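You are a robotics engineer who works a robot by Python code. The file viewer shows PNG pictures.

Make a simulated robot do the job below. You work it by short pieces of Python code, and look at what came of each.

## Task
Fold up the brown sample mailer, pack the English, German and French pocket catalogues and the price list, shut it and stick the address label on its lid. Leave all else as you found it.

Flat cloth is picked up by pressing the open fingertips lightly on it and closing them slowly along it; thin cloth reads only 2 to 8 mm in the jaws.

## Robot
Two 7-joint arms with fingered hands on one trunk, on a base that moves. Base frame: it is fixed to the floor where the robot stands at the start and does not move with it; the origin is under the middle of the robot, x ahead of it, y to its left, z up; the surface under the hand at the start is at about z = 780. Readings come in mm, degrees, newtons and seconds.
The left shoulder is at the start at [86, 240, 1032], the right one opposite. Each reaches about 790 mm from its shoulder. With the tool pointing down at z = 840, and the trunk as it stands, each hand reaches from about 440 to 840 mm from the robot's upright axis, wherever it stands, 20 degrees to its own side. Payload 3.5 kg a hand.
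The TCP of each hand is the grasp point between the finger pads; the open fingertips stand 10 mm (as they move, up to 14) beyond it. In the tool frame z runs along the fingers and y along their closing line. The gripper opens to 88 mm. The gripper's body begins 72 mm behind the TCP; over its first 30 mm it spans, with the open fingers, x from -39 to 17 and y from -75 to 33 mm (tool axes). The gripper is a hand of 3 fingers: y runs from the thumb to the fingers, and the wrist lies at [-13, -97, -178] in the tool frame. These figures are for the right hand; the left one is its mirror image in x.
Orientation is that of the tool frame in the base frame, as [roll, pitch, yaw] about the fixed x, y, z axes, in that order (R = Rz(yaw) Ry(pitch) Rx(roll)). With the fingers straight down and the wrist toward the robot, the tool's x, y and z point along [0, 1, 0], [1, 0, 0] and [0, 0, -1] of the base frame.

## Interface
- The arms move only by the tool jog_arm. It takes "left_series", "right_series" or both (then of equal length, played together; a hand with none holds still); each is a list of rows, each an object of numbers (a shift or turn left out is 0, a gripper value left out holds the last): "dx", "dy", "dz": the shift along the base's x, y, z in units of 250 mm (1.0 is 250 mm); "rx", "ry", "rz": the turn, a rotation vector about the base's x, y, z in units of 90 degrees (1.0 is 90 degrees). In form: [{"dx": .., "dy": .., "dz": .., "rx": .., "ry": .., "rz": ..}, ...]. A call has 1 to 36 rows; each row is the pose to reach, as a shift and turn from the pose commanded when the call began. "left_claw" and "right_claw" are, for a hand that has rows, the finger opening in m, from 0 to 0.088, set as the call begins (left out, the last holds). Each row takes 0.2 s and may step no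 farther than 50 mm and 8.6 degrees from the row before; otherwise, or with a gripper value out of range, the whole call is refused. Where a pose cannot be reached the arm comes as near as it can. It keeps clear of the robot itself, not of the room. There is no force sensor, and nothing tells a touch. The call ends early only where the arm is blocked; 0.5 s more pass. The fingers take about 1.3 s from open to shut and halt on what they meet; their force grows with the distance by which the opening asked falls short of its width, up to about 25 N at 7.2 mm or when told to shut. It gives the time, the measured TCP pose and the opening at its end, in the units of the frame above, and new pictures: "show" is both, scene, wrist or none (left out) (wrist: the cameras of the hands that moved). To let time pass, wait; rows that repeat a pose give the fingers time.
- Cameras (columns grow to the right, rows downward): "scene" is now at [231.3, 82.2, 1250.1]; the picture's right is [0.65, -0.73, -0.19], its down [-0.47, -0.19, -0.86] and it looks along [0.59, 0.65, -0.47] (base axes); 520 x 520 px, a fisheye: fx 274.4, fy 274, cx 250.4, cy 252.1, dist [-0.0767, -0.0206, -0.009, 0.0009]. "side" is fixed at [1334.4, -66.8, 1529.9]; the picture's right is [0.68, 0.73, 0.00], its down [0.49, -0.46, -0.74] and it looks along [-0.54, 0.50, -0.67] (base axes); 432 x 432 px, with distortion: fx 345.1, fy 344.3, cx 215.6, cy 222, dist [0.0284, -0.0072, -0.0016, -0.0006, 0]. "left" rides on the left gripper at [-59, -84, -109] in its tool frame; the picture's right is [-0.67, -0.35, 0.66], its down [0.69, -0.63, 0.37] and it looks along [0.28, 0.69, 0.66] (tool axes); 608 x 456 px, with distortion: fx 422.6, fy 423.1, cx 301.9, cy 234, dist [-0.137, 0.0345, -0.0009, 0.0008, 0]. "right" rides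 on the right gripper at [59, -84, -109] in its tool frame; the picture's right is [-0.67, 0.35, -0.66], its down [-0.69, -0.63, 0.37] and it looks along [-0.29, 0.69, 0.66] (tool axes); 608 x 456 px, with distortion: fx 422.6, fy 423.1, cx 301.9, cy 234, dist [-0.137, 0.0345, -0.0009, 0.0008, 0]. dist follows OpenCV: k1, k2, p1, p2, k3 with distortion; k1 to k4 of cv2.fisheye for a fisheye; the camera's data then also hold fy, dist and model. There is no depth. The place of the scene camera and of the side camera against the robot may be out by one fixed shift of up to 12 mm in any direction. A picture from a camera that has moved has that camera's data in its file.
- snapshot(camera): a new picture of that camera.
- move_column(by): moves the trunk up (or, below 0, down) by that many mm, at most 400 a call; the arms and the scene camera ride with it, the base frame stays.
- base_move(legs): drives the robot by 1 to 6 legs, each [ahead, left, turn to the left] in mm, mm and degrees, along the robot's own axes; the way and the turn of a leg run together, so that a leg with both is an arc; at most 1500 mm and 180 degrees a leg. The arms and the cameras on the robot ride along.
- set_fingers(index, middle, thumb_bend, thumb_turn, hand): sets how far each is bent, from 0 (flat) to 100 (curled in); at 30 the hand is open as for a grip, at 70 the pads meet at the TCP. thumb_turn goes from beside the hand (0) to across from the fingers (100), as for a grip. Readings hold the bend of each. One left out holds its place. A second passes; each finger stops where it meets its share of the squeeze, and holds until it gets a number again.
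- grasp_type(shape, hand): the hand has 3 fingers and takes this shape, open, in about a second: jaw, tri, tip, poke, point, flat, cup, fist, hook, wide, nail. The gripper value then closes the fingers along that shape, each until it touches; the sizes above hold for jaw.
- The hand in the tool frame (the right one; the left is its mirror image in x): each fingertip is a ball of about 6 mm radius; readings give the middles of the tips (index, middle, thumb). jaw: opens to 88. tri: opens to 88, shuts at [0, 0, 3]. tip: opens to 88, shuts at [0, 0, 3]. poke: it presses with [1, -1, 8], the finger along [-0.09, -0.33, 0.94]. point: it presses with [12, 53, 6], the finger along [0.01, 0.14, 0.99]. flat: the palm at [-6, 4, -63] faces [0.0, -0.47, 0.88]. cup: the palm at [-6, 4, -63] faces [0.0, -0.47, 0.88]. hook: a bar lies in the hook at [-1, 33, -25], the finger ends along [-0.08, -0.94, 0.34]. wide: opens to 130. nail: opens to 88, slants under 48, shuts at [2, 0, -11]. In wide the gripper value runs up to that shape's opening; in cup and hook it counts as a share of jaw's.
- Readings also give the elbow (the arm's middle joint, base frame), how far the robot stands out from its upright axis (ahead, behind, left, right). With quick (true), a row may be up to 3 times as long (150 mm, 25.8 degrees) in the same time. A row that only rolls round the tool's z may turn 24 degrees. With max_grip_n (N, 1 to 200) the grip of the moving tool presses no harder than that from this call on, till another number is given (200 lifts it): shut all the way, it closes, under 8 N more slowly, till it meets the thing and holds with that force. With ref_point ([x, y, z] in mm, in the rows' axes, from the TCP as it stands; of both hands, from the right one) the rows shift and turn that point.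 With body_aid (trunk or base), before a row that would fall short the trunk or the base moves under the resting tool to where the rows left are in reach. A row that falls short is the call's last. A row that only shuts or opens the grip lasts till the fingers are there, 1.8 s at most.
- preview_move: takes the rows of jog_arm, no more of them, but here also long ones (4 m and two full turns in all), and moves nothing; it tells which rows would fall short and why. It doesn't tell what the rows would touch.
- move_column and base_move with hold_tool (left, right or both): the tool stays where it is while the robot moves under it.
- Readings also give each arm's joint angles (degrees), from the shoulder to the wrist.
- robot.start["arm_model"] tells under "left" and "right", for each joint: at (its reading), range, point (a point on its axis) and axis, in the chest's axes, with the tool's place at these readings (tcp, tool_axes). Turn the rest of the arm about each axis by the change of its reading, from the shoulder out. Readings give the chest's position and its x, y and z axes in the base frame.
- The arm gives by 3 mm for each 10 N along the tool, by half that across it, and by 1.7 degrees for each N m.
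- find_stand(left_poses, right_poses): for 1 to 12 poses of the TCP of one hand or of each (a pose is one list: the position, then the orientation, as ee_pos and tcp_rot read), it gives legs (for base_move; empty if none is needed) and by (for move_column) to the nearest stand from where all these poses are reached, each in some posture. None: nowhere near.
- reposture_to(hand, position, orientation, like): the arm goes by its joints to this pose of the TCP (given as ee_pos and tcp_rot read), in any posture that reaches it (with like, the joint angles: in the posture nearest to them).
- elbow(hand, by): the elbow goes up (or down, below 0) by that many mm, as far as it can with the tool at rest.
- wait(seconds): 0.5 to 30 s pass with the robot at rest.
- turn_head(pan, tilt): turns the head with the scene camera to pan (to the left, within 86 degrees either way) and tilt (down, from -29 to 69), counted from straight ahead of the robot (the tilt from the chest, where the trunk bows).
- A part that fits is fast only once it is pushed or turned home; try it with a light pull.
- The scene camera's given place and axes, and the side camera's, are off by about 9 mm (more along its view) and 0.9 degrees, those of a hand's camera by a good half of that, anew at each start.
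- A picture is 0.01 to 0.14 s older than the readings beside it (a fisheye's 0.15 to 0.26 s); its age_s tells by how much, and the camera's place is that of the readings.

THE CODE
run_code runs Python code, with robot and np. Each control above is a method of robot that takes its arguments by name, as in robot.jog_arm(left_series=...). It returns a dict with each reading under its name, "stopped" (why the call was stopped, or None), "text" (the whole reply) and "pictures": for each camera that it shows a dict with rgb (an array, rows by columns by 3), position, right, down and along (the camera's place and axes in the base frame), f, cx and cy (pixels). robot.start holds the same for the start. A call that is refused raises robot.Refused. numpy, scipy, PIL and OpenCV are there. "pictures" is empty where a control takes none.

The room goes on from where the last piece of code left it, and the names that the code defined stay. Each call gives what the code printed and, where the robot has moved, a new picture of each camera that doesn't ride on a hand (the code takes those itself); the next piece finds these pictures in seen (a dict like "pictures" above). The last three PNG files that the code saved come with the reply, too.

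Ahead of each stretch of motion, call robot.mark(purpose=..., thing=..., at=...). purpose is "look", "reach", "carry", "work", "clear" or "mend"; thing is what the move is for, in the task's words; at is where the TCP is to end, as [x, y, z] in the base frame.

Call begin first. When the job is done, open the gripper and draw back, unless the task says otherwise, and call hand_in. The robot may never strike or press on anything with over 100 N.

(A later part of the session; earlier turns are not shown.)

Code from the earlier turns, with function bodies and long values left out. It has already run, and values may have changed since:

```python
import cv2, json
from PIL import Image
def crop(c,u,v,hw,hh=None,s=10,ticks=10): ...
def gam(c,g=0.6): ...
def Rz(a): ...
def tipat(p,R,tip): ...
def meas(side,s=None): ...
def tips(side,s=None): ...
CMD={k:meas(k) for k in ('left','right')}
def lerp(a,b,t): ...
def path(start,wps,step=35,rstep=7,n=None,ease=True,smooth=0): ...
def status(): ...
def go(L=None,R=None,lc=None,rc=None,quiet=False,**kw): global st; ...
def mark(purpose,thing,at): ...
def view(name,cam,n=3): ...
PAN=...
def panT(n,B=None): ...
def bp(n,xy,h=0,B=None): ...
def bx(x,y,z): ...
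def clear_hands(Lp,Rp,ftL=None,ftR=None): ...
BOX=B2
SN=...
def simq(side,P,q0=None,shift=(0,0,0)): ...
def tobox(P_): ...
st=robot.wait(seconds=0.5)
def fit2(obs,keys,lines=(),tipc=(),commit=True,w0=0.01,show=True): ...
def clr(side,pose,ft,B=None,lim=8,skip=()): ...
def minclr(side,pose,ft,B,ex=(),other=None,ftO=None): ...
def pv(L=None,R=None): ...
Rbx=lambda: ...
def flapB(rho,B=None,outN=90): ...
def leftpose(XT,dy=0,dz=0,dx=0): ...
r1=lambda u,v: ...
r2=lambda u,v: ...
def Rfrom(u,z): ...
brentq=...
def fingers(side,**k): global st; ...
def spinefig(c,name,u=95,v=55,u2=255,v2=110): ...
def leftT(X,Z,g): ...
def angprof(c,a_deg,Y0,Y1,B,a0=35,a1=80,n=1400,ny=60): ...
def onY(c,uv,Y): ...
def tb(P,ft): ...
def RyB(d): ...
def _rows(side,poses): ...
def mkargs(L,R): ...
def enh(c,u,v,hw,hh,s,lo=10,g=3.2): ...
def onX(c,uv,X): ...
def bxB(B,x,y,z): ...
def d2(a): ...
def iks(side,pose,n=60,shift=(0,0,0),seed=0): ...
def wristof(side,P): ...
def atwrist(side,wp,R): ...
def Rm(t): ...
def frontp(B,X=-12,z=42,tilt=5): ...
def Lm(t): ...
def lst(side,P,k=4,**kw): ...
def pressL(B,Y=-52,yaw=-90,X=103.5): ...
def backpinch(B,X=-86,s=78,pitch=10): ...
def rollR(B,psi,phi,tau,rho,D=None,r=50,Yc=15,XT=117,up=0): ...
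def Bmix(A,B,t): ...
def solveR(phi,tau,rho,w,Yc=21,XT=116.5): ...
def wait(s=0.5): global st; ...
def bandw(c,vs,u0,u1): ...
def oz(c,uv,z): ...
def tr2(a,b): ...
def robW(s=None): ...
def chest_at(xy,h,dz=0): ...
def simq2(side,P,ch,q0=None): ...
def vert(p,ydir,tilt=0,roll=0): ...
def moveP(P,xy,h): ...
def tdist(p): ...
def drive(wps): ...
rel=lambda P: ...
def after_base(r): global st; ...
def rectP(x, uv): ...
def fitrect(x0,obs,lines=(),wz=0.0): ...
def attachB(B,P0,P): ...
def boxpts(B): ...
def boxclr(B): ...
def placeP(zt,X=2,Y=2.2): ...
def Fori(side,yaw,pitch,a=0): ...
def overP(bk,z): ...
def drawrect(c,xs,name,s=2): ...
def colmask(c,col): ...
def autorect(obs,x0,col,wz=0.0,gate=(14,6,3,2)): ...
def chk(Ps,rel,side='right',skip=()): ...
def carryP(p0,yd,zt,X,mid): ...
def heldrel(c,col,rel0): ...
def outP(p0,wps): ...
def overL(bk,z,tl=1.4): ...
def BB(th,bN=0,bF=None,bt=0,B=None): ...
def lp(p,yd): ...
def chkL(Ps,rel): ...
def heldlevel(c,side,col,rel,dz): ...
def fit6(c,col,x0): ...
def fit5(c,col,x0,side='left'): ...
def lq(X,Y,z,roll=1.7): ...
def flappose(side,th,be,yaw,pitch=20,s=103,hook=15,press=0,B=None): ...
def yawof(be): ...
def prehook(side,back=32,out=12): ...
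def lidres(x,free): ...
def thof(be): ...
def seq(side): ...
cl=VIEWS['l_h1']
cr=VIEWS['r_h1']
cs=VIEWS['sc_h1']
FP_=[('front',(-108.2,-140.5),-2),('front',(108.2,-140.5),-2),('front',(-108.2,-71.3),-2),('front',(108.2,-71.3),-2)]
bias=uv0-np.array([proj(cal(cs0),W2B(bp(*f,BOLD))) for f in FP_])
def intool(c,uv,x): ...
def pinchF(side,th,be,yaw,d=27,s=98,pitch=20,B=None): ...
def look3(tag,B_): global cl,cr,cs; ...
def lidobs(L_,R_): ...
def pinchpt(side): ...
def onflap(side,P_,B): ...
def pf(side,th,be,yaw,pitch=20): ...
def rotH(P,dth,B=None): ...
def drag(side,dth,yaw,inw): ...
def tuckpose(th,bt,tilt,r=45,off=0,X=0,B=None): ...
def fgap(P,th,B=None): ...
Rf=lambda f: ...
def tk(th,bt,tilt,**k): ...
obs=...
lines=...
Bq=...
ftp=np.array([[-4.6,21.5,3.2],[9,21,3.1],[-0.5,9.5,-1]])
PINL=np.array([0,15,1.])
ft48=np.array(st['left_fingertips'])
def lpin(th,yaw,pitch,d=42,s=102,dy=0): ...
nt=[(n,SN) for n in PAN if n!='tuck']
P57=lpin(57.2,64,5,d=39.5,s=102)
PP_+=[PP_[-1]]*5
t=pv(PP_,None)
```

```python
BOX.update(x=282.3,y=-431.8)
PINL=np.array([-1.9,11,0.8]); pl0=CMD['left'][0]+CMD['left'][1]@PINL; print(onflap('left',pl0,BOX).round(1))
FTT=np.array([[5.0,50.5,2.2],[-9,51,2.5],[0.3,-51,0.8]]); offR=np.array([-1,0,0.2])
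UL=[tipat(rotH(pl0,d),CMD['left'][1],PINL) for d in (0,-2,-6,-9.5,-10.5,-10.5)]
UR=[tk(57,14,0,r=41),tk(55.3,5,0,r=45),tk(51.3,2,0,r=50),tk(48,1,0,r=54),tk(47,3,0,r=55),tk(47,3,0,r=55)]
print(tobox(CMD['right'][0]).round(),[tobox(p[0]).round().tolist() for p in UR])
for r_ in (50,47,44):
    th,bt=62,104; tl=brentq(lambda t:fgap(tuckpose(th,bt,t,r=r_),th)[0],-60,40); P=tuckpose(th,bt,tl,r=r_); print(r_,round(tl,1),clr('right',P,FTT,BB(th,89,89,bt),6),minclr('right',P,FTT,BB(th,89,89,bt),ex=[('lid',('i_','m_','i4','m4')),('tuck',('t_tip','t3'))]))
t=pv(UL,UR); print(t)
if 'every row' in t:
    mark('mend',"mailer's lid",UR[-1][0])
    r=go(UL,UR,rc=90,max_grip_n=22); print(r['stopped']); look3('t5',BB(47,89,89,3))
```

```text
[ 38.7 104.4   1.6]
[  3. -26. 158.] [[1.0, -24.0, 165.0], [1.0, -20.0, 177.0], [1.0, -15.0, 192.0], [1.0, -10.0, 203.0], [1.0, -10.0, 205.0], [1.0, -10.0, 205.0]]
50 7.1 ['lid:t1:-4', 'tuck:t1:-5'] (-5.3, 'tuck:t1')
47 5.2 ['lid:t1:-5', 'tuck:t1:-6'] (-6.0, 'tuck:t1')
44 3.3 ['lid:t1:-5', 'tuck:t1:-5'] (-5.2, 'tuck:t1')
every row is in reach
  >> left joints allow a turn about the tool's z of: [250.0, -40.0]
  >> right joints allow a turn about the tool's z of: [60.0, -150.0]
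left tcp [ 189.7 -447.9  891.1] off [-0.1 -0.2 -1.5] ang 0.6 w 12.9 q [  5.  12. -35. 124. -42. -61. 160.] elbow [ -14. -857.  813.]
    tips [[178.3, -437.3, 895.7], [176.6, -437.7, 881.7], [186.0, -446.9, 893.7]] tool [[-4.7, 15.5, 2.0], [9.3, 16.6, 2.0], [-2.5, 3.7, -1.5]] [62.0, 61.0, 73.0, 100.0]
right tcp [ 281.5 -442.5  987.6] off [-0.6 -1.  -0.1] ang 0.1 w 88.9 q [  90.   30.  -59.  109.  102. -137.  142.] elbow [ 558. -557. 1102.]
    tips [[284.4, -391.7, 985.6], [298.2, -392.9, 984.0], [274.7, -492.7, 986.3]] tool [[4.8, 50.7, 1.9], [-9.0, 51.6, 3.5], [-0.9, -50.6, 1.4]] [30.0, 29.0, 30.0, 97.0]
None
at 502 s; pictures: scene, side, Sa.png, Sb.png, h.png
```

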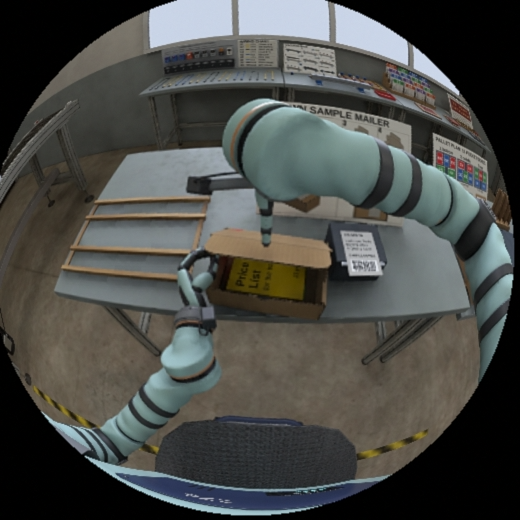

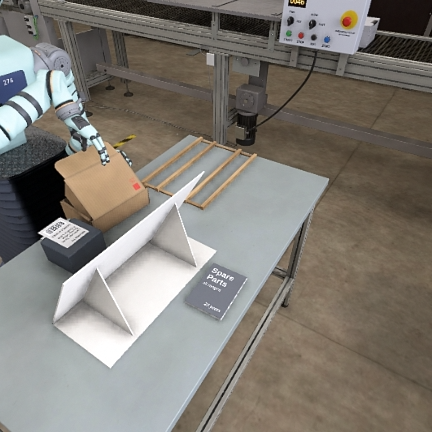

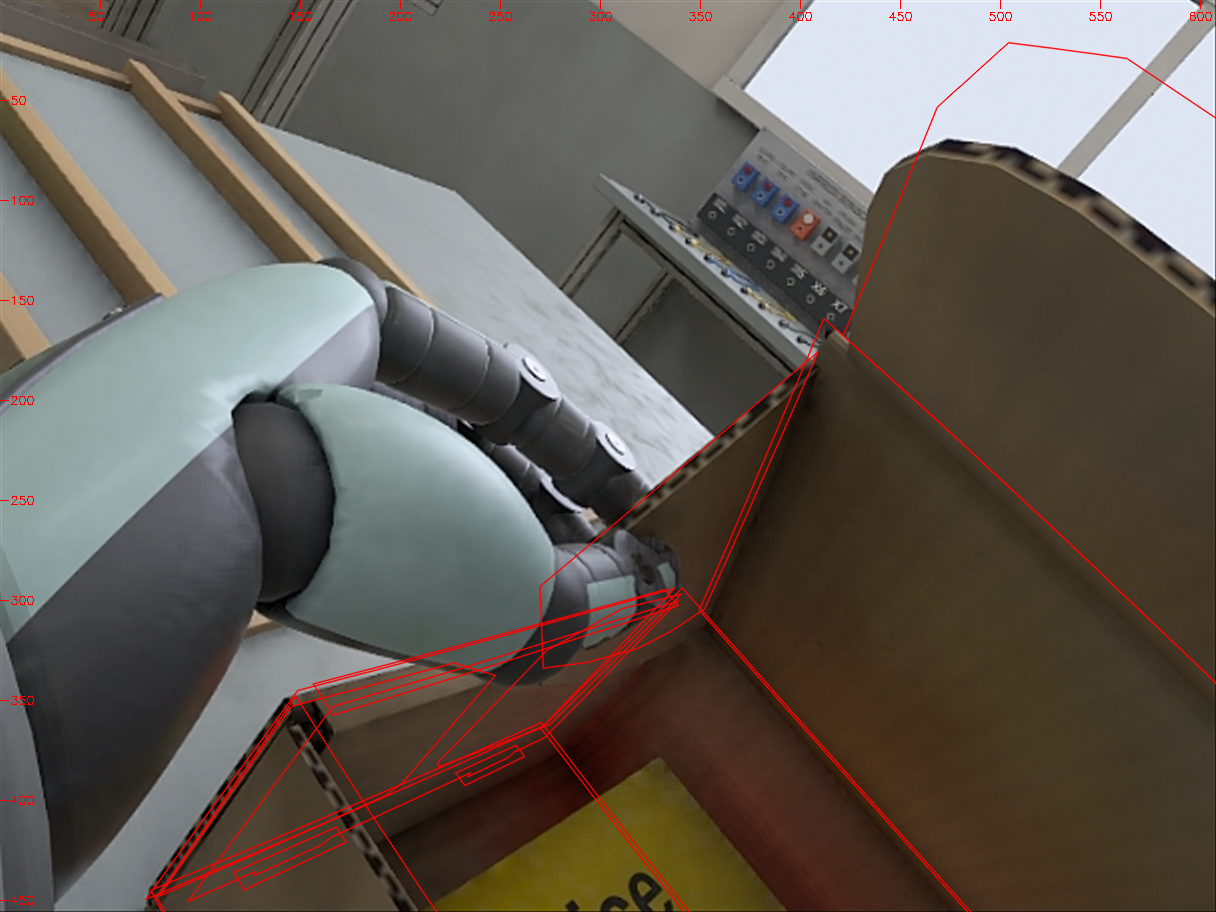

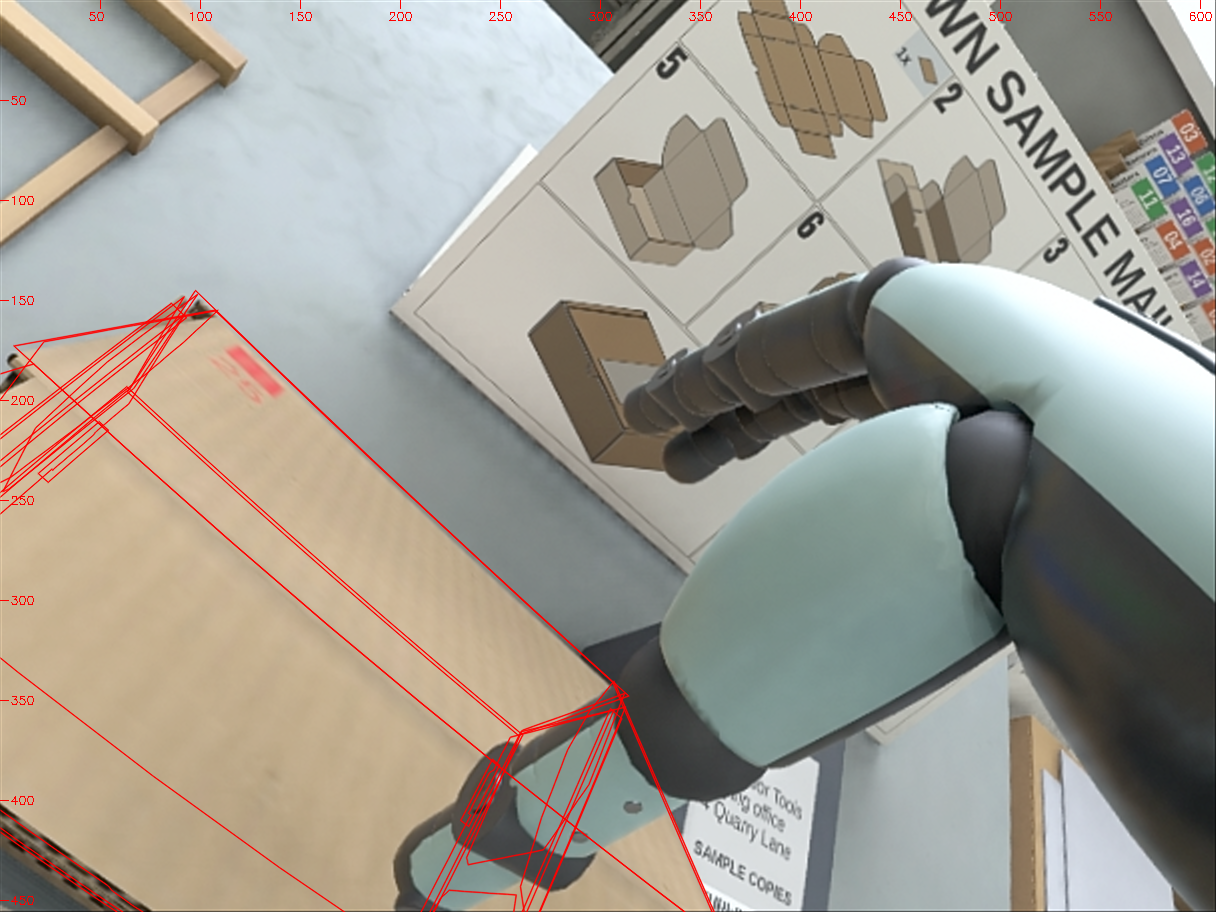

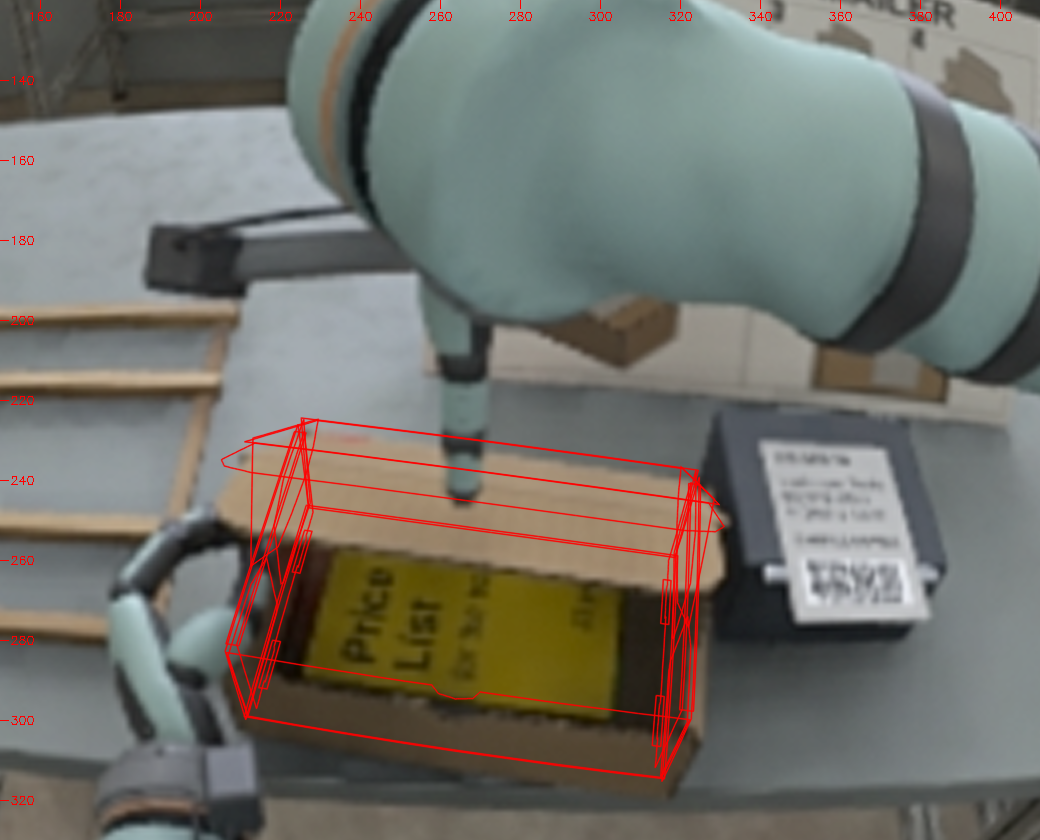

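```python
obs=[(cl,('lid',(-99.5,280.8),0),(415,167)),(cl,('outN',(-180.2,-72.5),-2),(146.5,348)),(cl,('spN',(-186.7,-68),-2),(167,364)),(cl,('front',(-108.2,-140.5),0),(148,362)),
      (cr,('lid',(-99.5,141.3),-2),(108.5,157.5)),(cr,('lid',(-99.5,280.8),-2),(9,177)),
      (cs,FP_[1],np.array((325,304.5))-bias[1]),(cs,FP_[3],np.array((318,319))-bias[3])]
lines=[(cl,('front',(-108,-140.5),(-20,-140.5),0),(208,455)),(cr,('lid',(-99,141.3),(99,141.3),-2),(300,337)),(cr,('lid',(-99,280.8),(99,280.8),-2),(220,366)),
       (cr,('tuck',(-80,344.5),(80,344.5),-2),(0,402)),(cr,('tuck',(-80,344.5),(80,344.5),-2),(72,455)),(cl,('tuck',(-80,344.5),(80,344.5),0),(600,155)),(cl,('lid',(-99,280.8),(99,280.8),0),(590,330)),(cl,('lid',(-99,141.3),(99,141.3),0),(480,452))]
BOX.update(lid=54,tuck=13)
Bq=fit2(obs,['x','y','a','lid','back','front','tuck'],lines,commit=False); print('theta',Bq['back']+Bq['lid']-90)
def FTw(w): return np.array([[5,6+43*w/88+0.7,2.8],[-9,6+44*w/88,3],[0.4,-6.5-43.5*w/88,2.8]])
for w in (52,60,68,76):
    FTT=FTw(w); o=[]
    for th,bt,r_ in ((50,70,50),(51,85,49),(55,98,48),(62,104,47),(69,103,47)):
        tl=brentq(lambda t:fgap(tuckpose(th,bt,t,r=r_),th)[0],-60,60); P=tuckpose(th,bt,tl,r=r_); o.append((round(tl),round(fgap(P,th)[1]),minclr('right',P,FTT,BB(th,89,89,bt),ex=[('lid',('i_tip','m_tip','i4','m4')),('tuck',('t_tip',))])))
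    print(w,o)
```

```text
{'x': 284.9, 'y': -434.6, 'a': -8.5, 'lid': 54.5, 'back': 83.1, 'front': 87.9, 'tuck': 19.0} resid [[-0.9, -0.6], [-1.7, 0.7], [2.1, 0.6], [-2.0, -4.3], [2.4, -0.4], [2.2, 3.2], [-0.9, 1.0], [-0.8, 0.3]] [0.8, 2.6, 3.6, -2.5, 0.3, 0.9, -0.4, -0.9]
theta 47.57394050962802
52 [(13, 125, (8.7, 'tuck:i4')), (20, 118, (10.4, 'tuck:i4')), (25, 108, (10.5, 'lid:i3')), (30, 101, (11.0, 'tuck:t3')), (37, 102, (7.6, 'front:t_tip'))]
60 [(6, 113, (13.8, 'tuck:t3')), (11, 105, (12.4, 'tuck:t3')), (15, 94, (10.1, 'tuck:t3')), (21, 88, (8.4, 'tuck:t3')), (28, 89, (7.6, 'front:t_tip'))]
68 [(0, 102, (12.7, 'tuck:t3')), (5, 93, (10.7, 'tuck:t3')), (9, 82, (8.0, 'tuck:t3')), (15, 76, (6.2, 'tuck:t3')), (22, 77, (6.4, 'tuck:t3'))]
76 [(-4, 92, (11.6, 'tuck:t3')), (0, 83, (9.1, 'tuck:t3')), (4, 72, (6.0, 'tuck:t3')), (10, 66, (2.3, 'tuck:t1')), (17, 67, (3.2, 'tuck:t1'))]
at 502 s; pictures: none, as the robot has not moved
```

```python
BOX.update({k:Bq[k] for k in ('x','y','a','lid','back','front','tuck')}); BOX.update(back=83.8,lid=53.9,y=-434.2,x=284.6); FTT=FTw(64); offR=np.array([-0.8,-0.8,0.3])
KT=[(47.7,8,0,55),(47.7,16,0,55),(48,26,0,54),(48.2,38,1,53),(48.4,50,2,52),(48.5,61,3.5,51),(48.5,69,5,50)]
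TK=[tk(th,bt,tl,r=r_) for th,bt,tl,r_ in KT]
print(tobox(CMD['right'][0]).round(),[tobox(p[0]).round().tolist() for p in TK],fgap(TK[-1],48.5))
Bq=BB(49,89,89,68); print(clr('left',meas('left'),np.array(st['left_fingertips']),Bq,12),clear_hands([meas('left')],TK,None,FTT))
t=pv(None,TK); print(t)
if 'every row' in t:
    mark('work',"mailer's tuck flap",TK[-1][0])
    r=go(None,TK,rc=64); print(r['stopped']); look3('t6',Bq)
```

```text
[ -1.  -8. 205.] [[1.0, -27.0, 202.0], [1.0, -31.0, 196.0], [1.0, -36.0, 186.0], [1.0, -39.0, 176.0], [1.0, -39.0, 165.0], [1.0, -37.0, 156.0], [1.0, -35.0, 150.0]] (np.float64(4.40438395257295), np.float64(110.88199590245274))
['tuck:t1:3', 'dN:t_tip:-3'] [89. 84. 78. 68. 55. 44. 36.]
every row is in reach
  >> right joints allow a turn about the tool's z of: [10.0, -180.0]
left tcp [ 190.  -447.6  890.7] off [ 0.3  0.1 -1.9] ang 0.5 w 11.8 q [  5.  12. -35. 124. -42. -61. 160.] elbow [ -15. -856.  811.]
    tips [[178.6, -436.9, 895.2], [176.9, -437.3, 881.3], [186.9, -445.0, 891.6]] tool [[-4.7, 15.5, 2.0], [9.3, 16.6, 2.0], [-0.9, 4.1, 0.3]] [62.0, 61.0, 72.0, 100.0]
right tcp [ 279.2 -469.1  934.1] off [-1.3 -0.5  1.5] ang 0.5 w 62.3 q [  86.   30.  -67.  117.   93. -138.  152.] elbow [ 561. -562. 1073.]
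    tips [[279.7, -430.4, 934.5], [294.1, -433.0, 934.1], [273.3, -507.0, 929.1]] tool [[5.4, 38.3, 2.7], [-9.2, 37.8, 3.1], [0.2, -38.6, 1.9]] [41.0, 41.0, 42.0, 99.0]
None
at 503 s; pictures: scene, side, Sa.png, Sb.png, h.png
```

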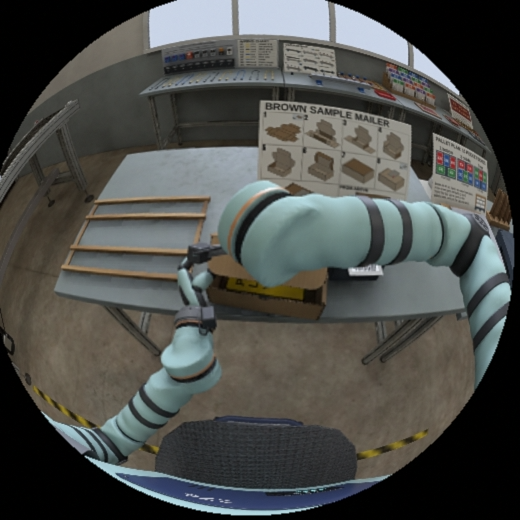

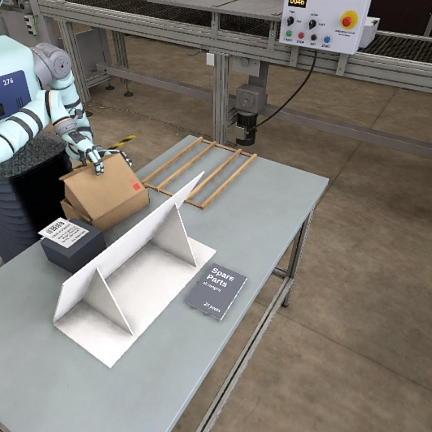

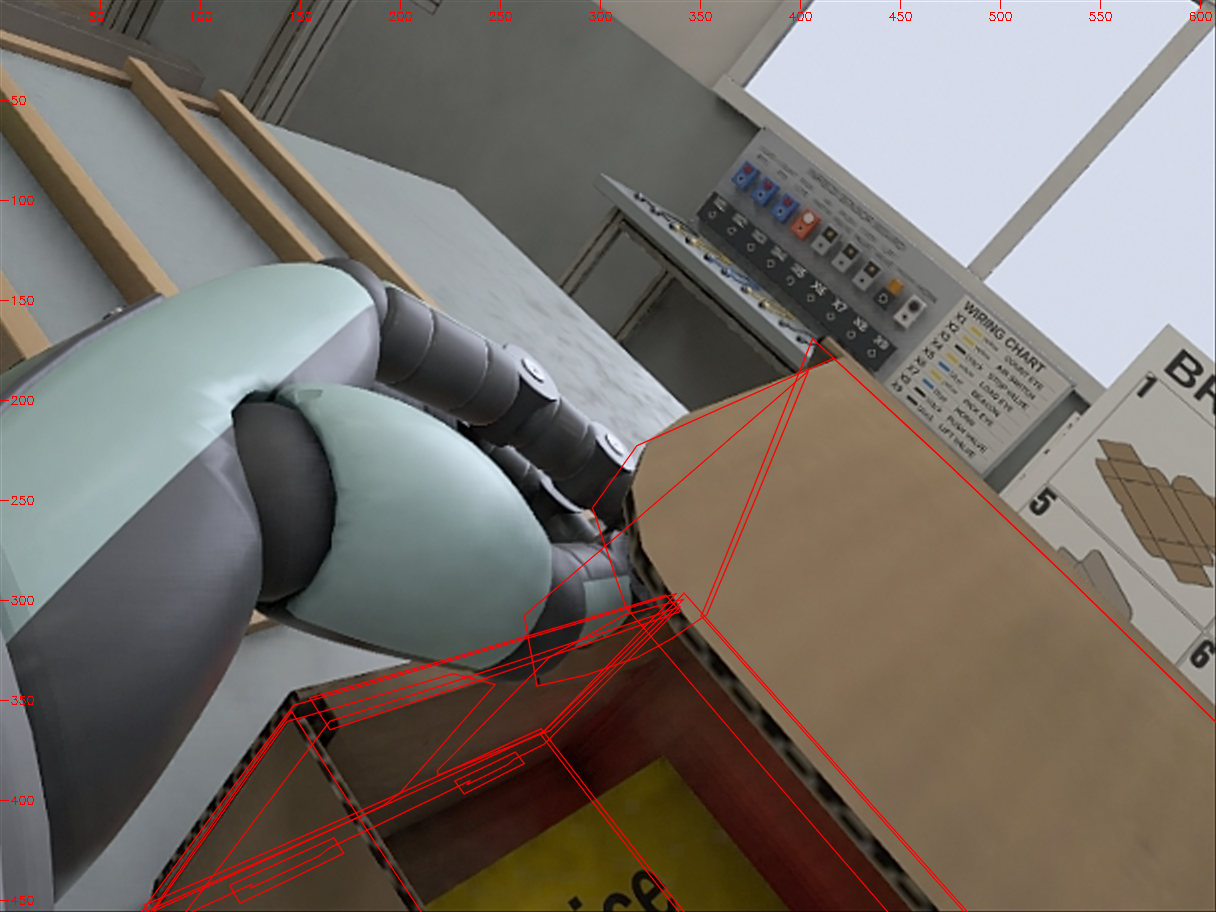

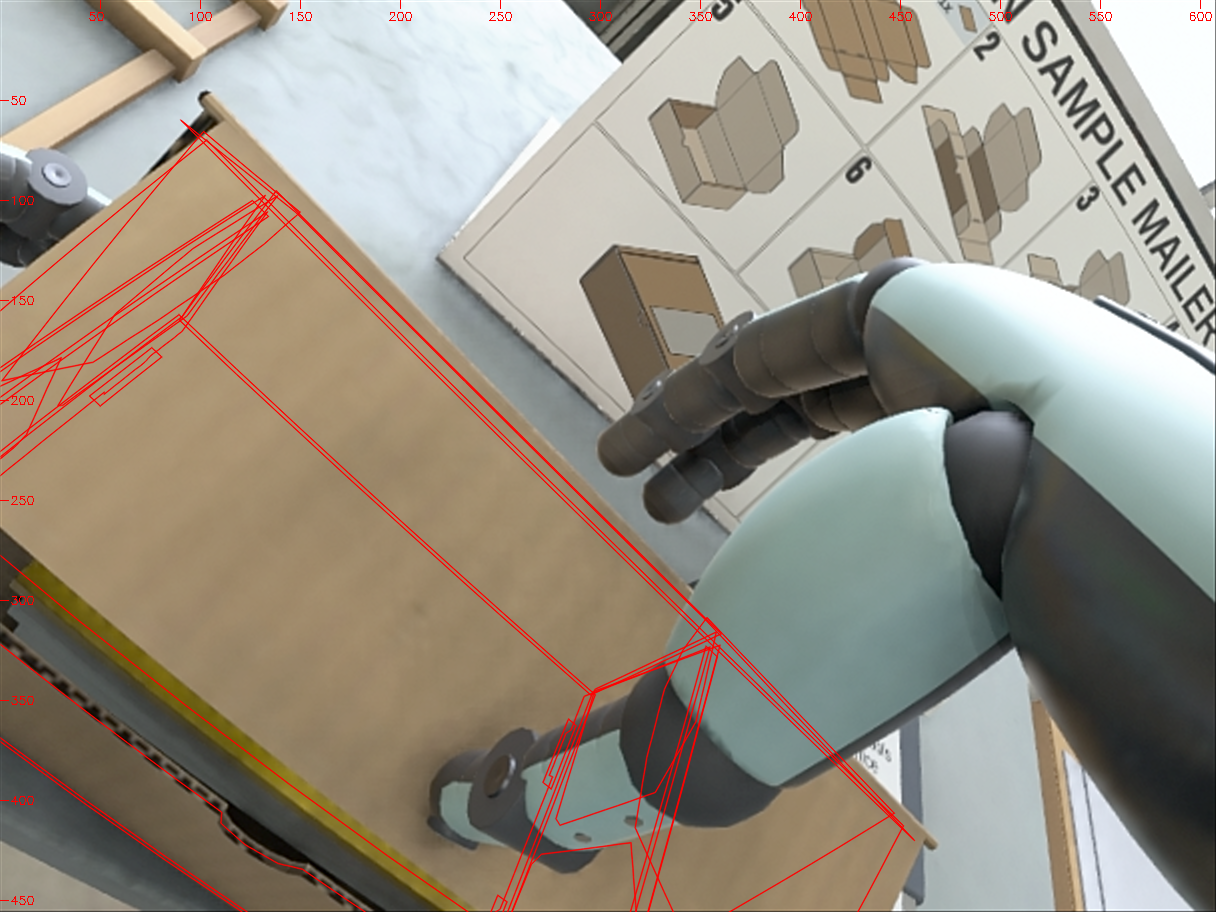

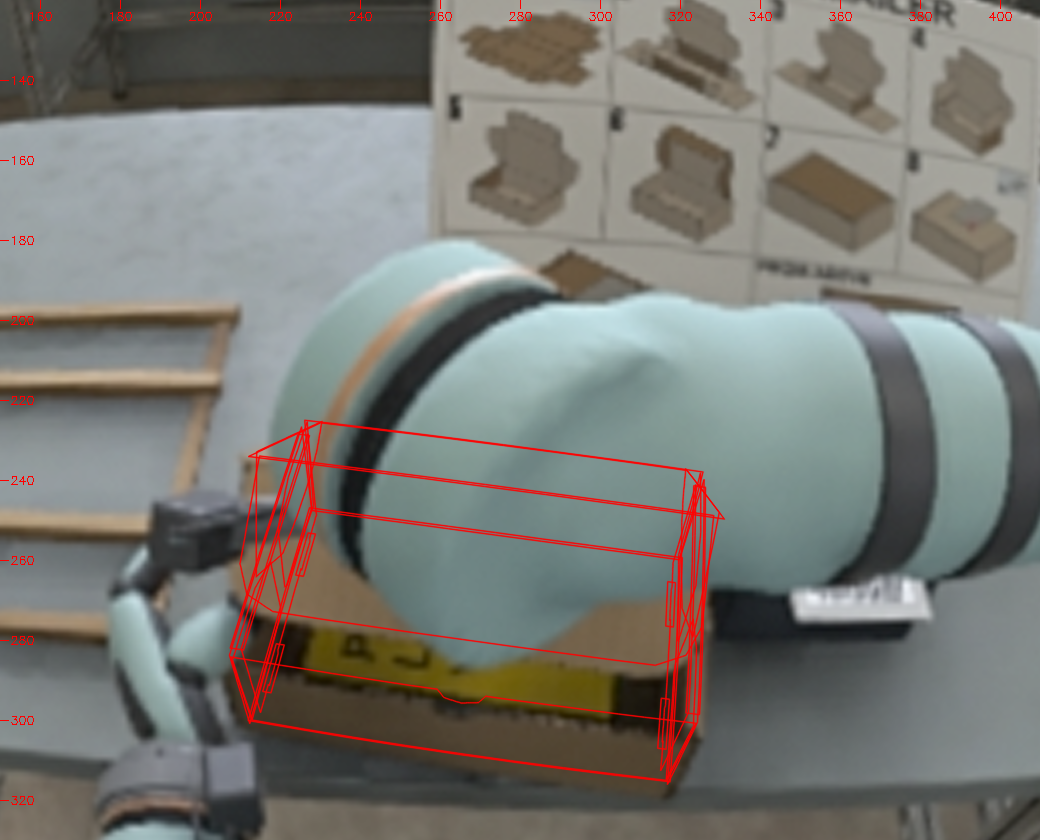

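```python
obs=[(cl,('lid',(-99.5,280.8),-2),(414.5,168)),(cl,('outN',(-180.2,-72.5),-2),(146.5,345.5)),(cl,('spN',(-186.7,-68),-2),(167,362)),
      (cr,('lid',(-99.5,280.8),-2),(104.5,45.5)),(cr,('lid',(99.5,280.8),-2),(467.5,420.5)),
      (cs,FP_[1],np.array((325,304.5))-bias[1]),(cs,FP_[3],np.array((318,319))-bias[3])]
lines=[(cl,('front',(-108,-140.5),(-20,-140.5),0),(211,455)),(cr,('front',(-108,-140.5),(-20,-140.5),0),(0,313)),(cr,('front',(-108,-140.5),(-12,-140.5),0),(108,398)),
       (cr,('tuck',(-80,344.5),(80,344.5),-2),(0,264)),(cr,('tuck',(-80,344.5),(80,344.5),-2),(235,455)),(cl,('tuck',(-80,344.5),(80,344.5),-2),(468,455)),(cl,('tuck',(-80,344.5),(80,344.5),-2),(370,335))]
BOX.update(tuck=70)
Bq=fit2(obs,['x','y','a','lid','back','front','tuck'],lines,commit=False); print('theta',Bq['back']+Bq['lid']-90)
def thumbon(B_):
    T=panT('tuck',B_); q=(tips('right')[2]-T[:3,3])@T[:3,:3]; print('thumb on tuck X,r,h',q[0].round(1),(q[1]-280.8).round(1),q[2].round(1),'finger gap,s',np.round(fgap(meas('right'),B_['back']+B_['lid']-90,B_),1))
thumbon(Bq)
p0=CMD['left']; Rb=Rz(Bq['a']); print(tobox(p0[0]).round())
PK=(bx(-185,-75,125),Fori('left',50,20,BOX['a']))
PE=[p0,p0]+path(p0,[(p0[0]+Rb@[-2,-12,-5],p0[1],9),(p0[0]+Rb@[-14,-36,-8],p0[1],16),(p0[0]+Rb@[-62,-48,-4],lerp(p0,PK,.35)[1],26),(*PK,28)],smooth=0.6)
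ft40=FTw(40)*[-1,1,1]
for p in PE: print(tobox(p[0]).round(),minclr('left',p,ft40,Bq,other=meas('right'),ftO=FTT))
print(pv(PE,None))
```

```text
{'x': 285.3, 'y': -436.2, 'a': -9.7, 'lid': 54.8, 'back': 83.1, 'front': 89.9, 'tuck': 68.6} resid [[2.9, -3.8], [-1.7, -0.6], [1.7, -0.9], [0.0, 4.3], [-3.2, -1.2], [-1.3, 1.4], [-1.2, 1.8]] [4.6, -1.8, -2.8, -0.6, 1.2, 2.2, -2.4]
theta 47.924481725342105
thumb on tuck X,r,h -0.0 49.8 -8.7 finger gap,s [  4.5 111.6]
[-92. -27. 110.]
[-92. -27. 110.] (2.7, 'tuck:t1')
[-92. -27. 110.] (2.7, 'tuck:t1')
[-93. -31. 108.] (5.5, 'tuck:t1')
[-95. -41. 105.] (10.6, 'dN:i_tip')
[-102.  -54.  103.] (16.6, 'dN:i_tip')
[-116.  -65.  103.] (24.3, 'tuck:t3')
[-140.  -71.  105.] (30.7, 'outN:t_tip')
[-161.  -74.  110.] (44.1, 'outN:t_tip')
[-177.  -75.  120.] (60.4, 'tuck:t_tip')
[-185.  -75.  125.] (67.5, 'tuck:t_tip')
every row is in reach
at 503 s; pictures: scene, side
```

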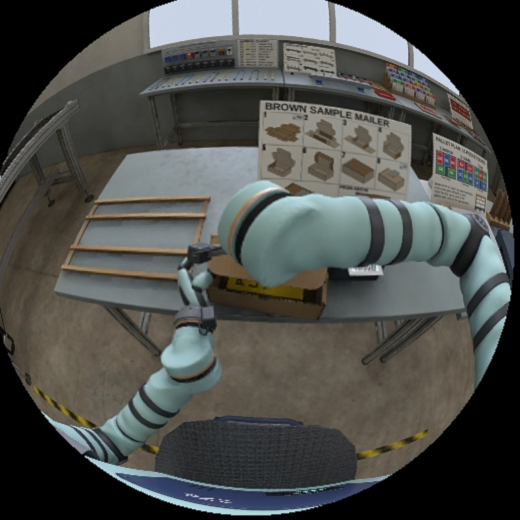

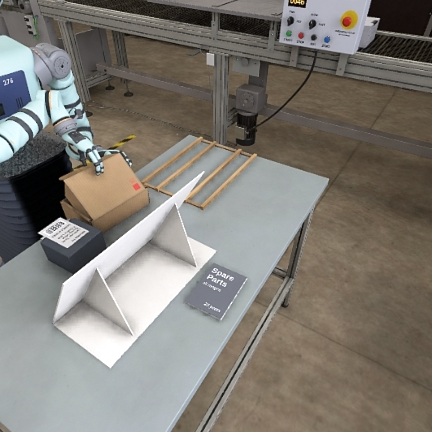

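```python
BOX.update({k:Bq[k] for k in ('x','y','a','lid','back','front','tuck')}); BOX.update(a=-9.3,front=88.8,y=-435.5,back=83.5,lid=54.3)
mark('clear',"mailer's dust flap",PK[0])
before=cr
r=go(PE[:3],None,lc=36,quiet=True); print(r['stopped'],r['left_gripper_width'])
c=view('r_t7','right',1)
g=lambda k:cv2.cvtColor(np.asarray(k['rgb']).astype(np.uint8),cv2.COLOR_RGB2GRAY).astype(np.float32)
def shift(a,b,u,v,h=14,m=45):
    A=g(a)[v-h:v+h,u-h:u+h]; y0,x0=max(0,v-m),max(0,u-m); S=g(b)[y0:v+m,x0:u+m]; res=cv2.matchTemplate(S,A,cv2.TM_CCOEFF_NORMED); _,q,_,l=cv2.minMaxLoc(res); return np.array([x0+l[0]+h-u,y0+l[1]+h-v]),round(q,2)
d,q=shift(before,c,105,50); print('lid corner moved',d,q)
if np.linalg.norm(d)<18 and q>0.7:
    r=go(PE[3:],None); print(r['stopped'])
look3('t7',BOX)
```

```text
>> left joints allow a turn about the tool's z of: [250.0, -40.0]
None 35.8
lid corner moved [-11  11] 0.96
  >> left joints allow a turn about the tool's z of: [290.0, 0.0]
left tcp [  91.3 -482.7  906.7] off [ 0.7 -1.5 -0.7] ang 0.6 w 35.8 q [ -2.  41. -18. 143.   3. -59. 140.] elbow [-162. -872.  878.]
    tips [[79.4, -461.1, 910.0], [75.6, -465.9, 896.7], [109.2, -499.0, 906.0]] tool [[-4.7, 24.0, 4.1], [9.8, 22.8, 2.9], [-0.4, -24.1, 2.6]] [53.0, 54.0, 54.0, 100.0]
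right tcp [ 279.4 -470.9  933.8] off [-1.1 -2.2  1.2] ang 0.3 w 63.6 q [  85.   29.  -67.  117.   92. -138.  151.] elbow [ 564. -561. 1072.]
    tips [[279.8, -432.1, 934.3], [294.2, -434.8, 933.9], [273.4, -509.2, 926.7]] tool [[5.4, 38.3, 2.7], [-9.2, 37.8, 3.1], [0.3, -39.3, 3.8]] [41.0, 41.0, 41.0, 99.0]
None
at 507 s; pictures: scene, side, Sa.png, Sb.png, h.png
```

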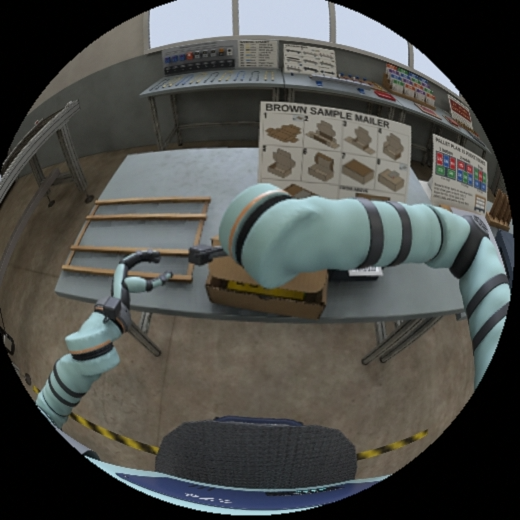

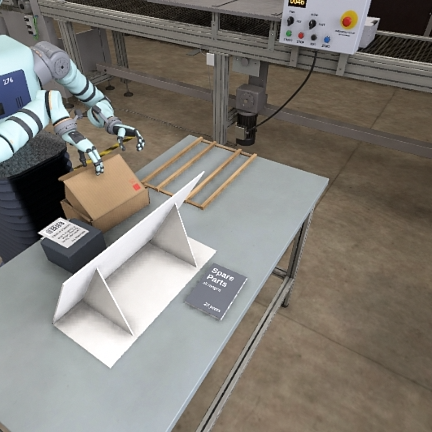

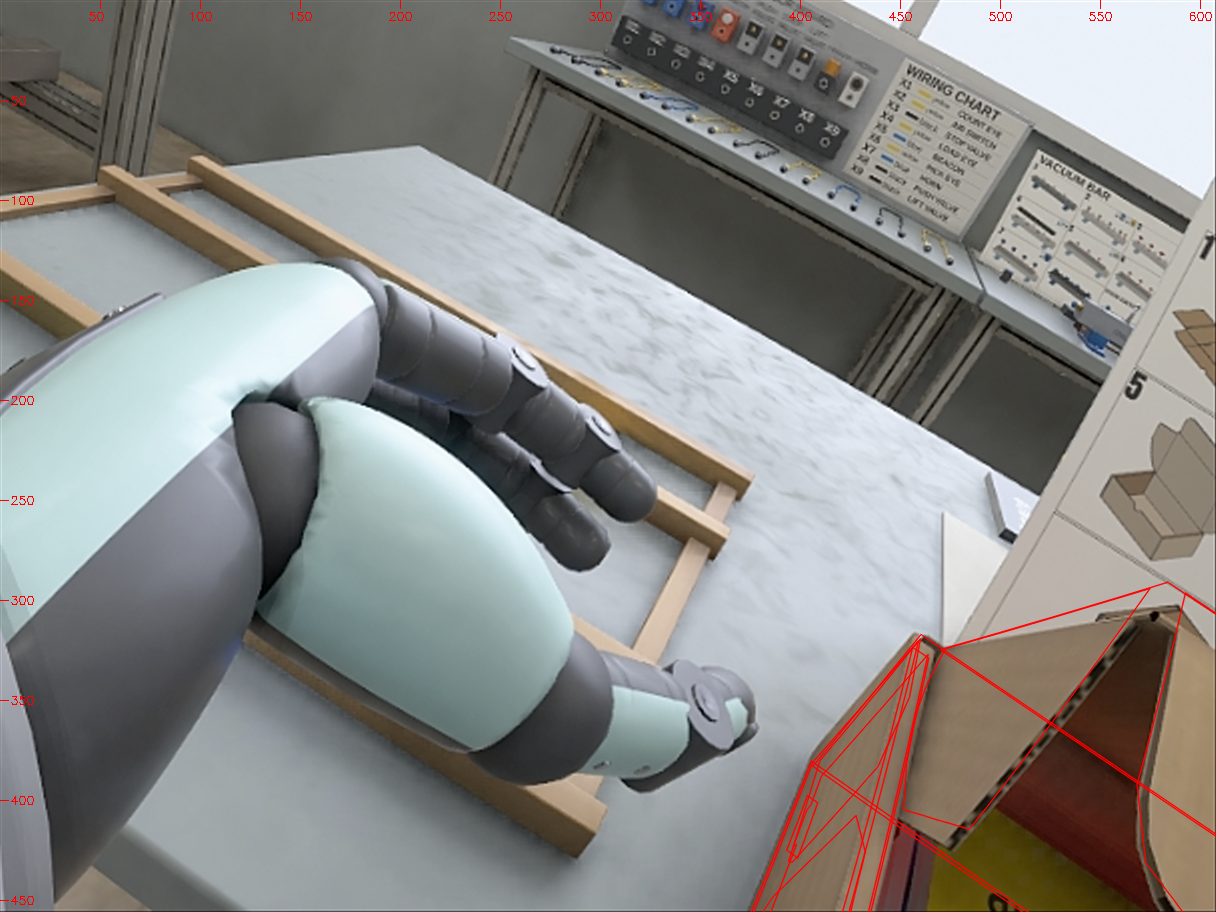

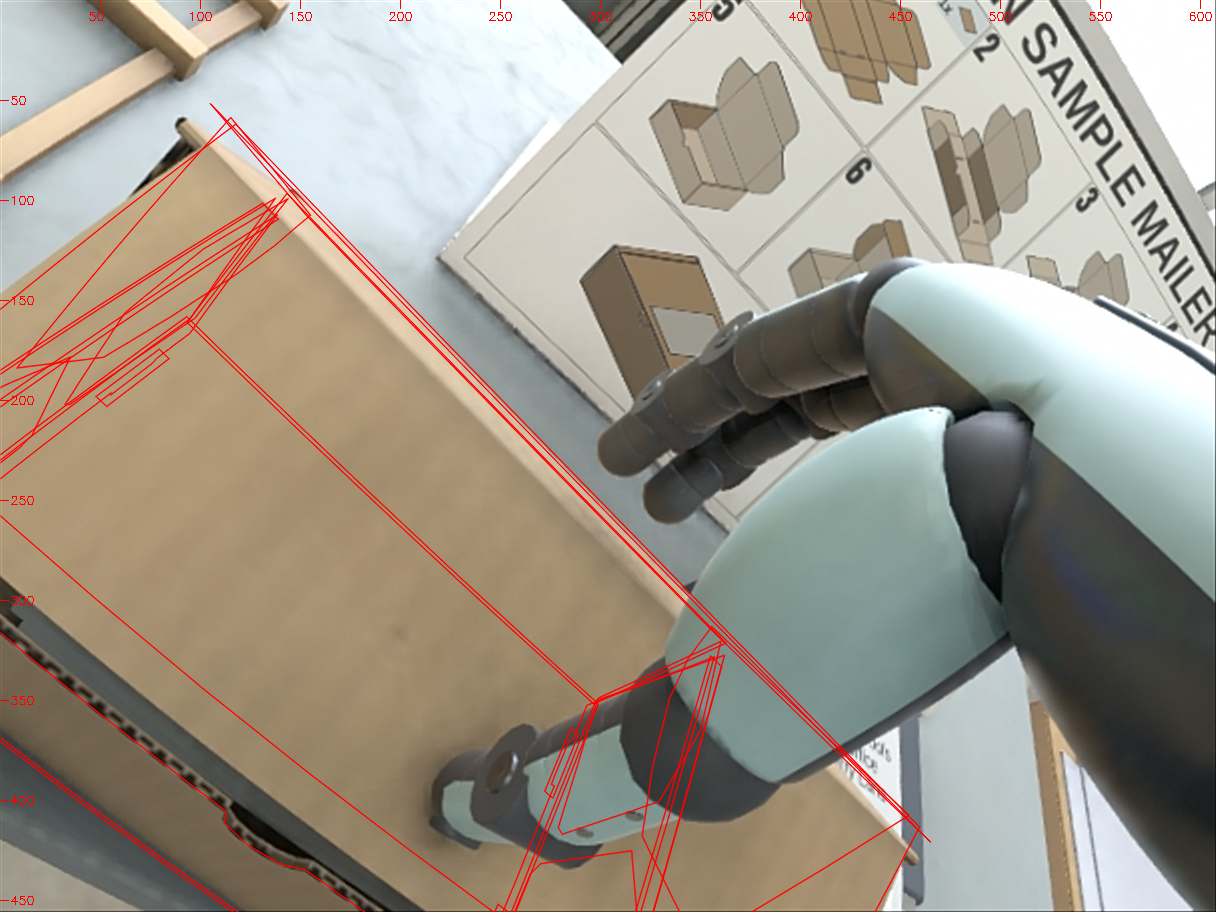

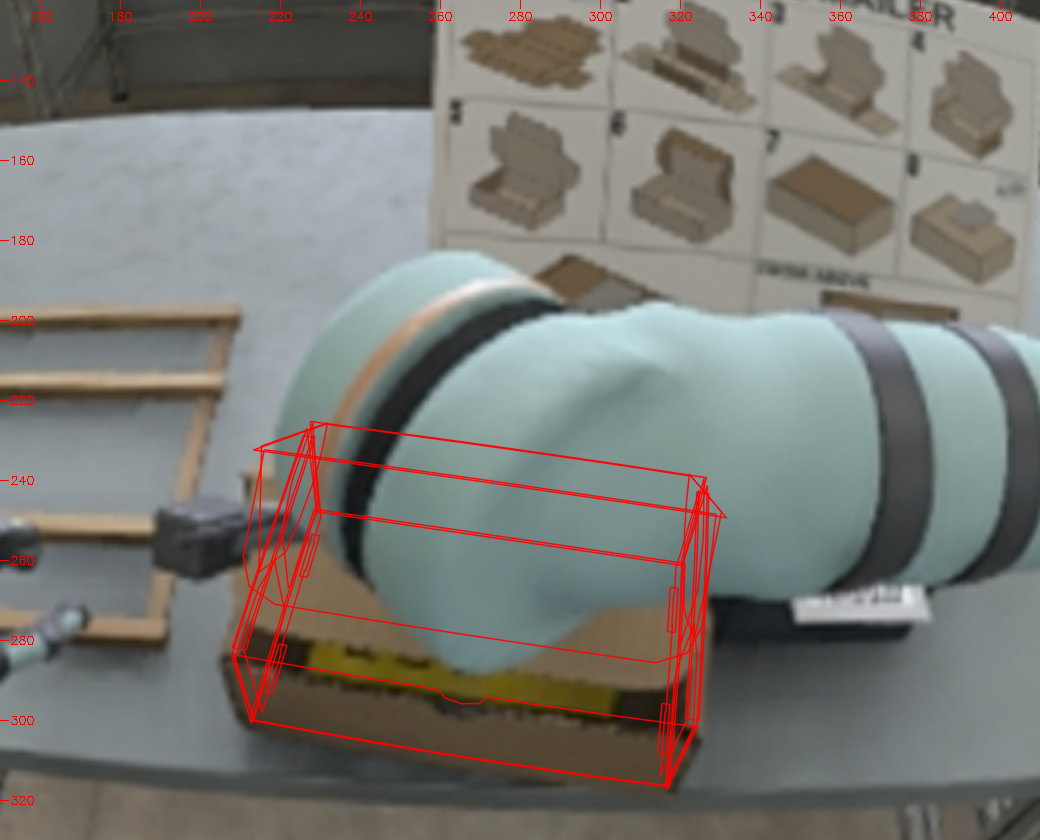

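```python
Image.fromarray(crop(gam(cl,.7),500,370,108,86,5,ticks=20)).save('Sa.png')
obs=[(cl,('lid',(-99.5,280.8),-1),(577,308)),(cl,('outN',(-180.2,72.5),-2),(457,317)),(cl,('outN',(-109.7,72.5),-2),(405,381)),(cl,('dN',(-160,252.3),-2),(474,424)),
      (cr,('lid',(-99.5,280.8),-2),(93,58.5)),(cr,('lid',(99.5,280.8),-2),(458,427)),
      (cs,FP_[0],np.array((205.5,284.5))-bias[0]),(cs,FP_[1],np.array((325,304.5))-bias[1]),(cs,FP_[3],np.array((318,319))-bias[3])]
lines=[(cr,('front',(-108,-140.5),(-20,-140.5),0),(0,306)),(cr,('front',(-108,-140.5),(-12,-140.5),0),(108,395)),
       (cr,('tuck',(-80,344.5),(80,344.5),-2),(0,287)),(cr,('tuck',(-80,344.5),(80,344.5),-2),(211,455)),(cl,('tuck',(-95,281),(-95,322),-2),(574,385)),(cr,('lid',(-99,141.3),(99,141.3),-2),(250,207))]
Bq=fit2(obs,['x','y','a','lid','back','front','tuck'],lines,commit=False); print('theta',Bq['back']+Bq['lid']-90); thumbon(Bq)
oR=[o for o in obs if o[0] is not cl]; lR=[l for l in lines if l[0] is not cl]
B3_=fit2(oR,['x','y','a','lid','back','front','tuck'],lR,commit=False); print('theta',B3_['back']+B3_['lid']-90); thumbon(B3_)
for B_ in (Bq,B3_): print('hinge',bp('back',(0,141.3),-1,B_).round(1),'crease',bp('lid',(0,280.8),-1,B_).round(1),'front top',bp('front',(0,-140.5),0,B_).round(1))
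```

```text
{'x': 285.4, 'y': -435.6, 'a': -9.1, 'lid': 56.9, 'back': 83.5, 'front': 91.2, 'tuck': 63.7} resid [[1.5, -5.4], [-0.3, 1.2], [-1.3, -1.4], [-0.9, -2.2], [1.5, 3.7], [0.3, 0.2], [-0.0, 0.7], [-0.8, -0.1], [-0.8, 1.1]] [-1.1, 1.3, -2.9, 0.3, -0.7, 2.7]
theta 50.3781896804
thumb on tuck X,r,h -0.2 47.8 -7.9 finger gap,s [  8.  112.3]
{'x': 284.9, 'y': -433.7, 'a': -9.4, 'lid': 54.3, 'back': 85.8, 'front': 89.6, 'tuck': 68.6} resid [[0.0, -0.2], [0.7, 1.0], [-0.5, 0.5], [-1.4, 0.2], [-1.3, 0.5]] [-0.8, 1.0, -0.8, 0.9, 2.0]
theta 50.088508620218136
thumb on tuck X,r,h 0.9 46.9 -10.7 finger gap,s [  7.9 111.4]
hinge [ 297.9 -357.3  851. ] crease [ 280.9 -463.4  939.9] front top [ 274.5 -503.6  850.6]
hinge [ 297.3 -358.3  851.2] crease [ 279.9 -463.9  940.7] front top [ 273.4 -503.6  850.6]
at 507 s; pictures: Sa.png
```

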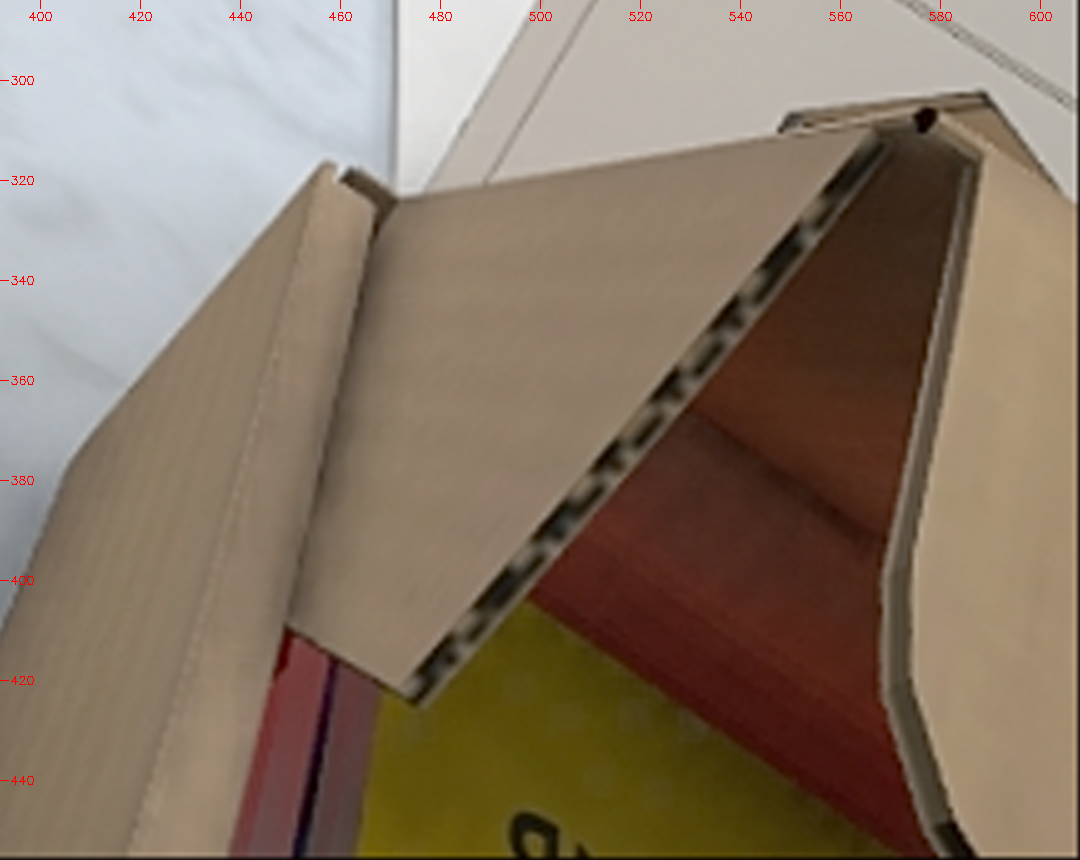

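```python
BOX.update(x=285.1,y=-434.6,a=-9.3,back=84.7,front=89.5,lid=55.5,tuck=65.5); FTT=np.array([[5.4,38.3,2.7],[-9.2,37.8,3.1],[0.3,-39,2.8]]); offR=np.array([-1.1,-1.4,1.2])
def clamp(th,bt,gap,r=47,B=None,**k):
    tl=brentq(lambda t:fgap(tuckpose(th,bt,t,r=r,B=B,**k),th,B)[0]-gap,-60,70); p,R=tuckpose(th,bt,tl,r=r,B=B,**k); return (p-offR,R),tl
KT=[(50.3,71,6,47.5),(50.6,80,3,47),(51.5,89,0.5,46.5),(53,97,0,46),(55.5,103,0,46)]
TK=[]; 
for th,bt,gp,r_ in KT: P,tl=clamp(th,bt,gp,r_); TK.append(P); print(th,bt,round(tl,1),tobox(P[0]).round(1),minclr('right',(P[0]+offR,P[1]),FTT,BB(th,89,89,bt),ex=[('lid',('i_tip','m_tip','i4','m4')),('tuck',('t_tip',))]))
print(tobox(CMD['right'][0]).round(1))
FIN=[clamp(th,bt,0,46)[0] for th,bt in ((60,104),(65,104),(69,103))]
t=pv(None,TK+FIN); print(t)
if 'every row' in t:
    mark('work',"mailer's tuck flap",TK[-1][0])
    r=go(None,TK); print(r['stopped']); look3('t8',BB(55.5,89,89,103))
```

```text
50.3 71 6.8 [  1.2 -34.  145.6] (13.5, 'tuck:t3')
50.6 80 6.6 [  1.2 -30.5 138.3] (12.2, 'tuck:t3')
51.5 89 6.3 [  1.2 -26.6 130.1] (10.3, 'tuck:t3')
53 97 7.4 [  1.2 -23.1 123.1] (8.5, 'tuck:t3')
55.5 103 9.8 [  1.2 -21.3 115.8] (7.0, 'tuck:t3')
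[  1.  -34.4 150.2]
every row is in reach
  >> right joints allow a turn about the tool's z of: [10.0, -340.0]
left tcp [  91.6 -483.5  907.6] off [ 1.1 -2.4  0.2] ang 0.7 w 35.8 q [ -2.  41. -18. 143.   3. -60. 140.] elbow [-160. -872.  878.]
    tips [[79.8, -462.0, 910.9], [76.0, -466.8, 897.6], [109.6, -499.8, 906.9]] tool [[-4.7, 24.0, 4.1], [9.8, 22.8, 2.9], [-0.4, -24.1, 2.6]] [53.0, 54.0, 54.0, 100.0]
right tcp [ 280.2 -456.5  899.4] off [-2.6 -0.6  1.2] ang 0.4 w 62.6 q [  80.   28.  -70.  115.   79. -136.  149.] elbow [ 558. -570. 1038.]
    tips [[281.0, -417.9, 903.4], [295.3, -420.7, 903.0], [273.9, -494.7, 890.8]] tool [[5.4, 38.3, 2.7], [-9.2, 37.8, 3.1], [0.1, -39.6, 1.7]] [41.0, 41.0, 42.0, 99.0]
None
at 509 s; pictures: scene, side, Sa.png, Sb.png, h.png
```

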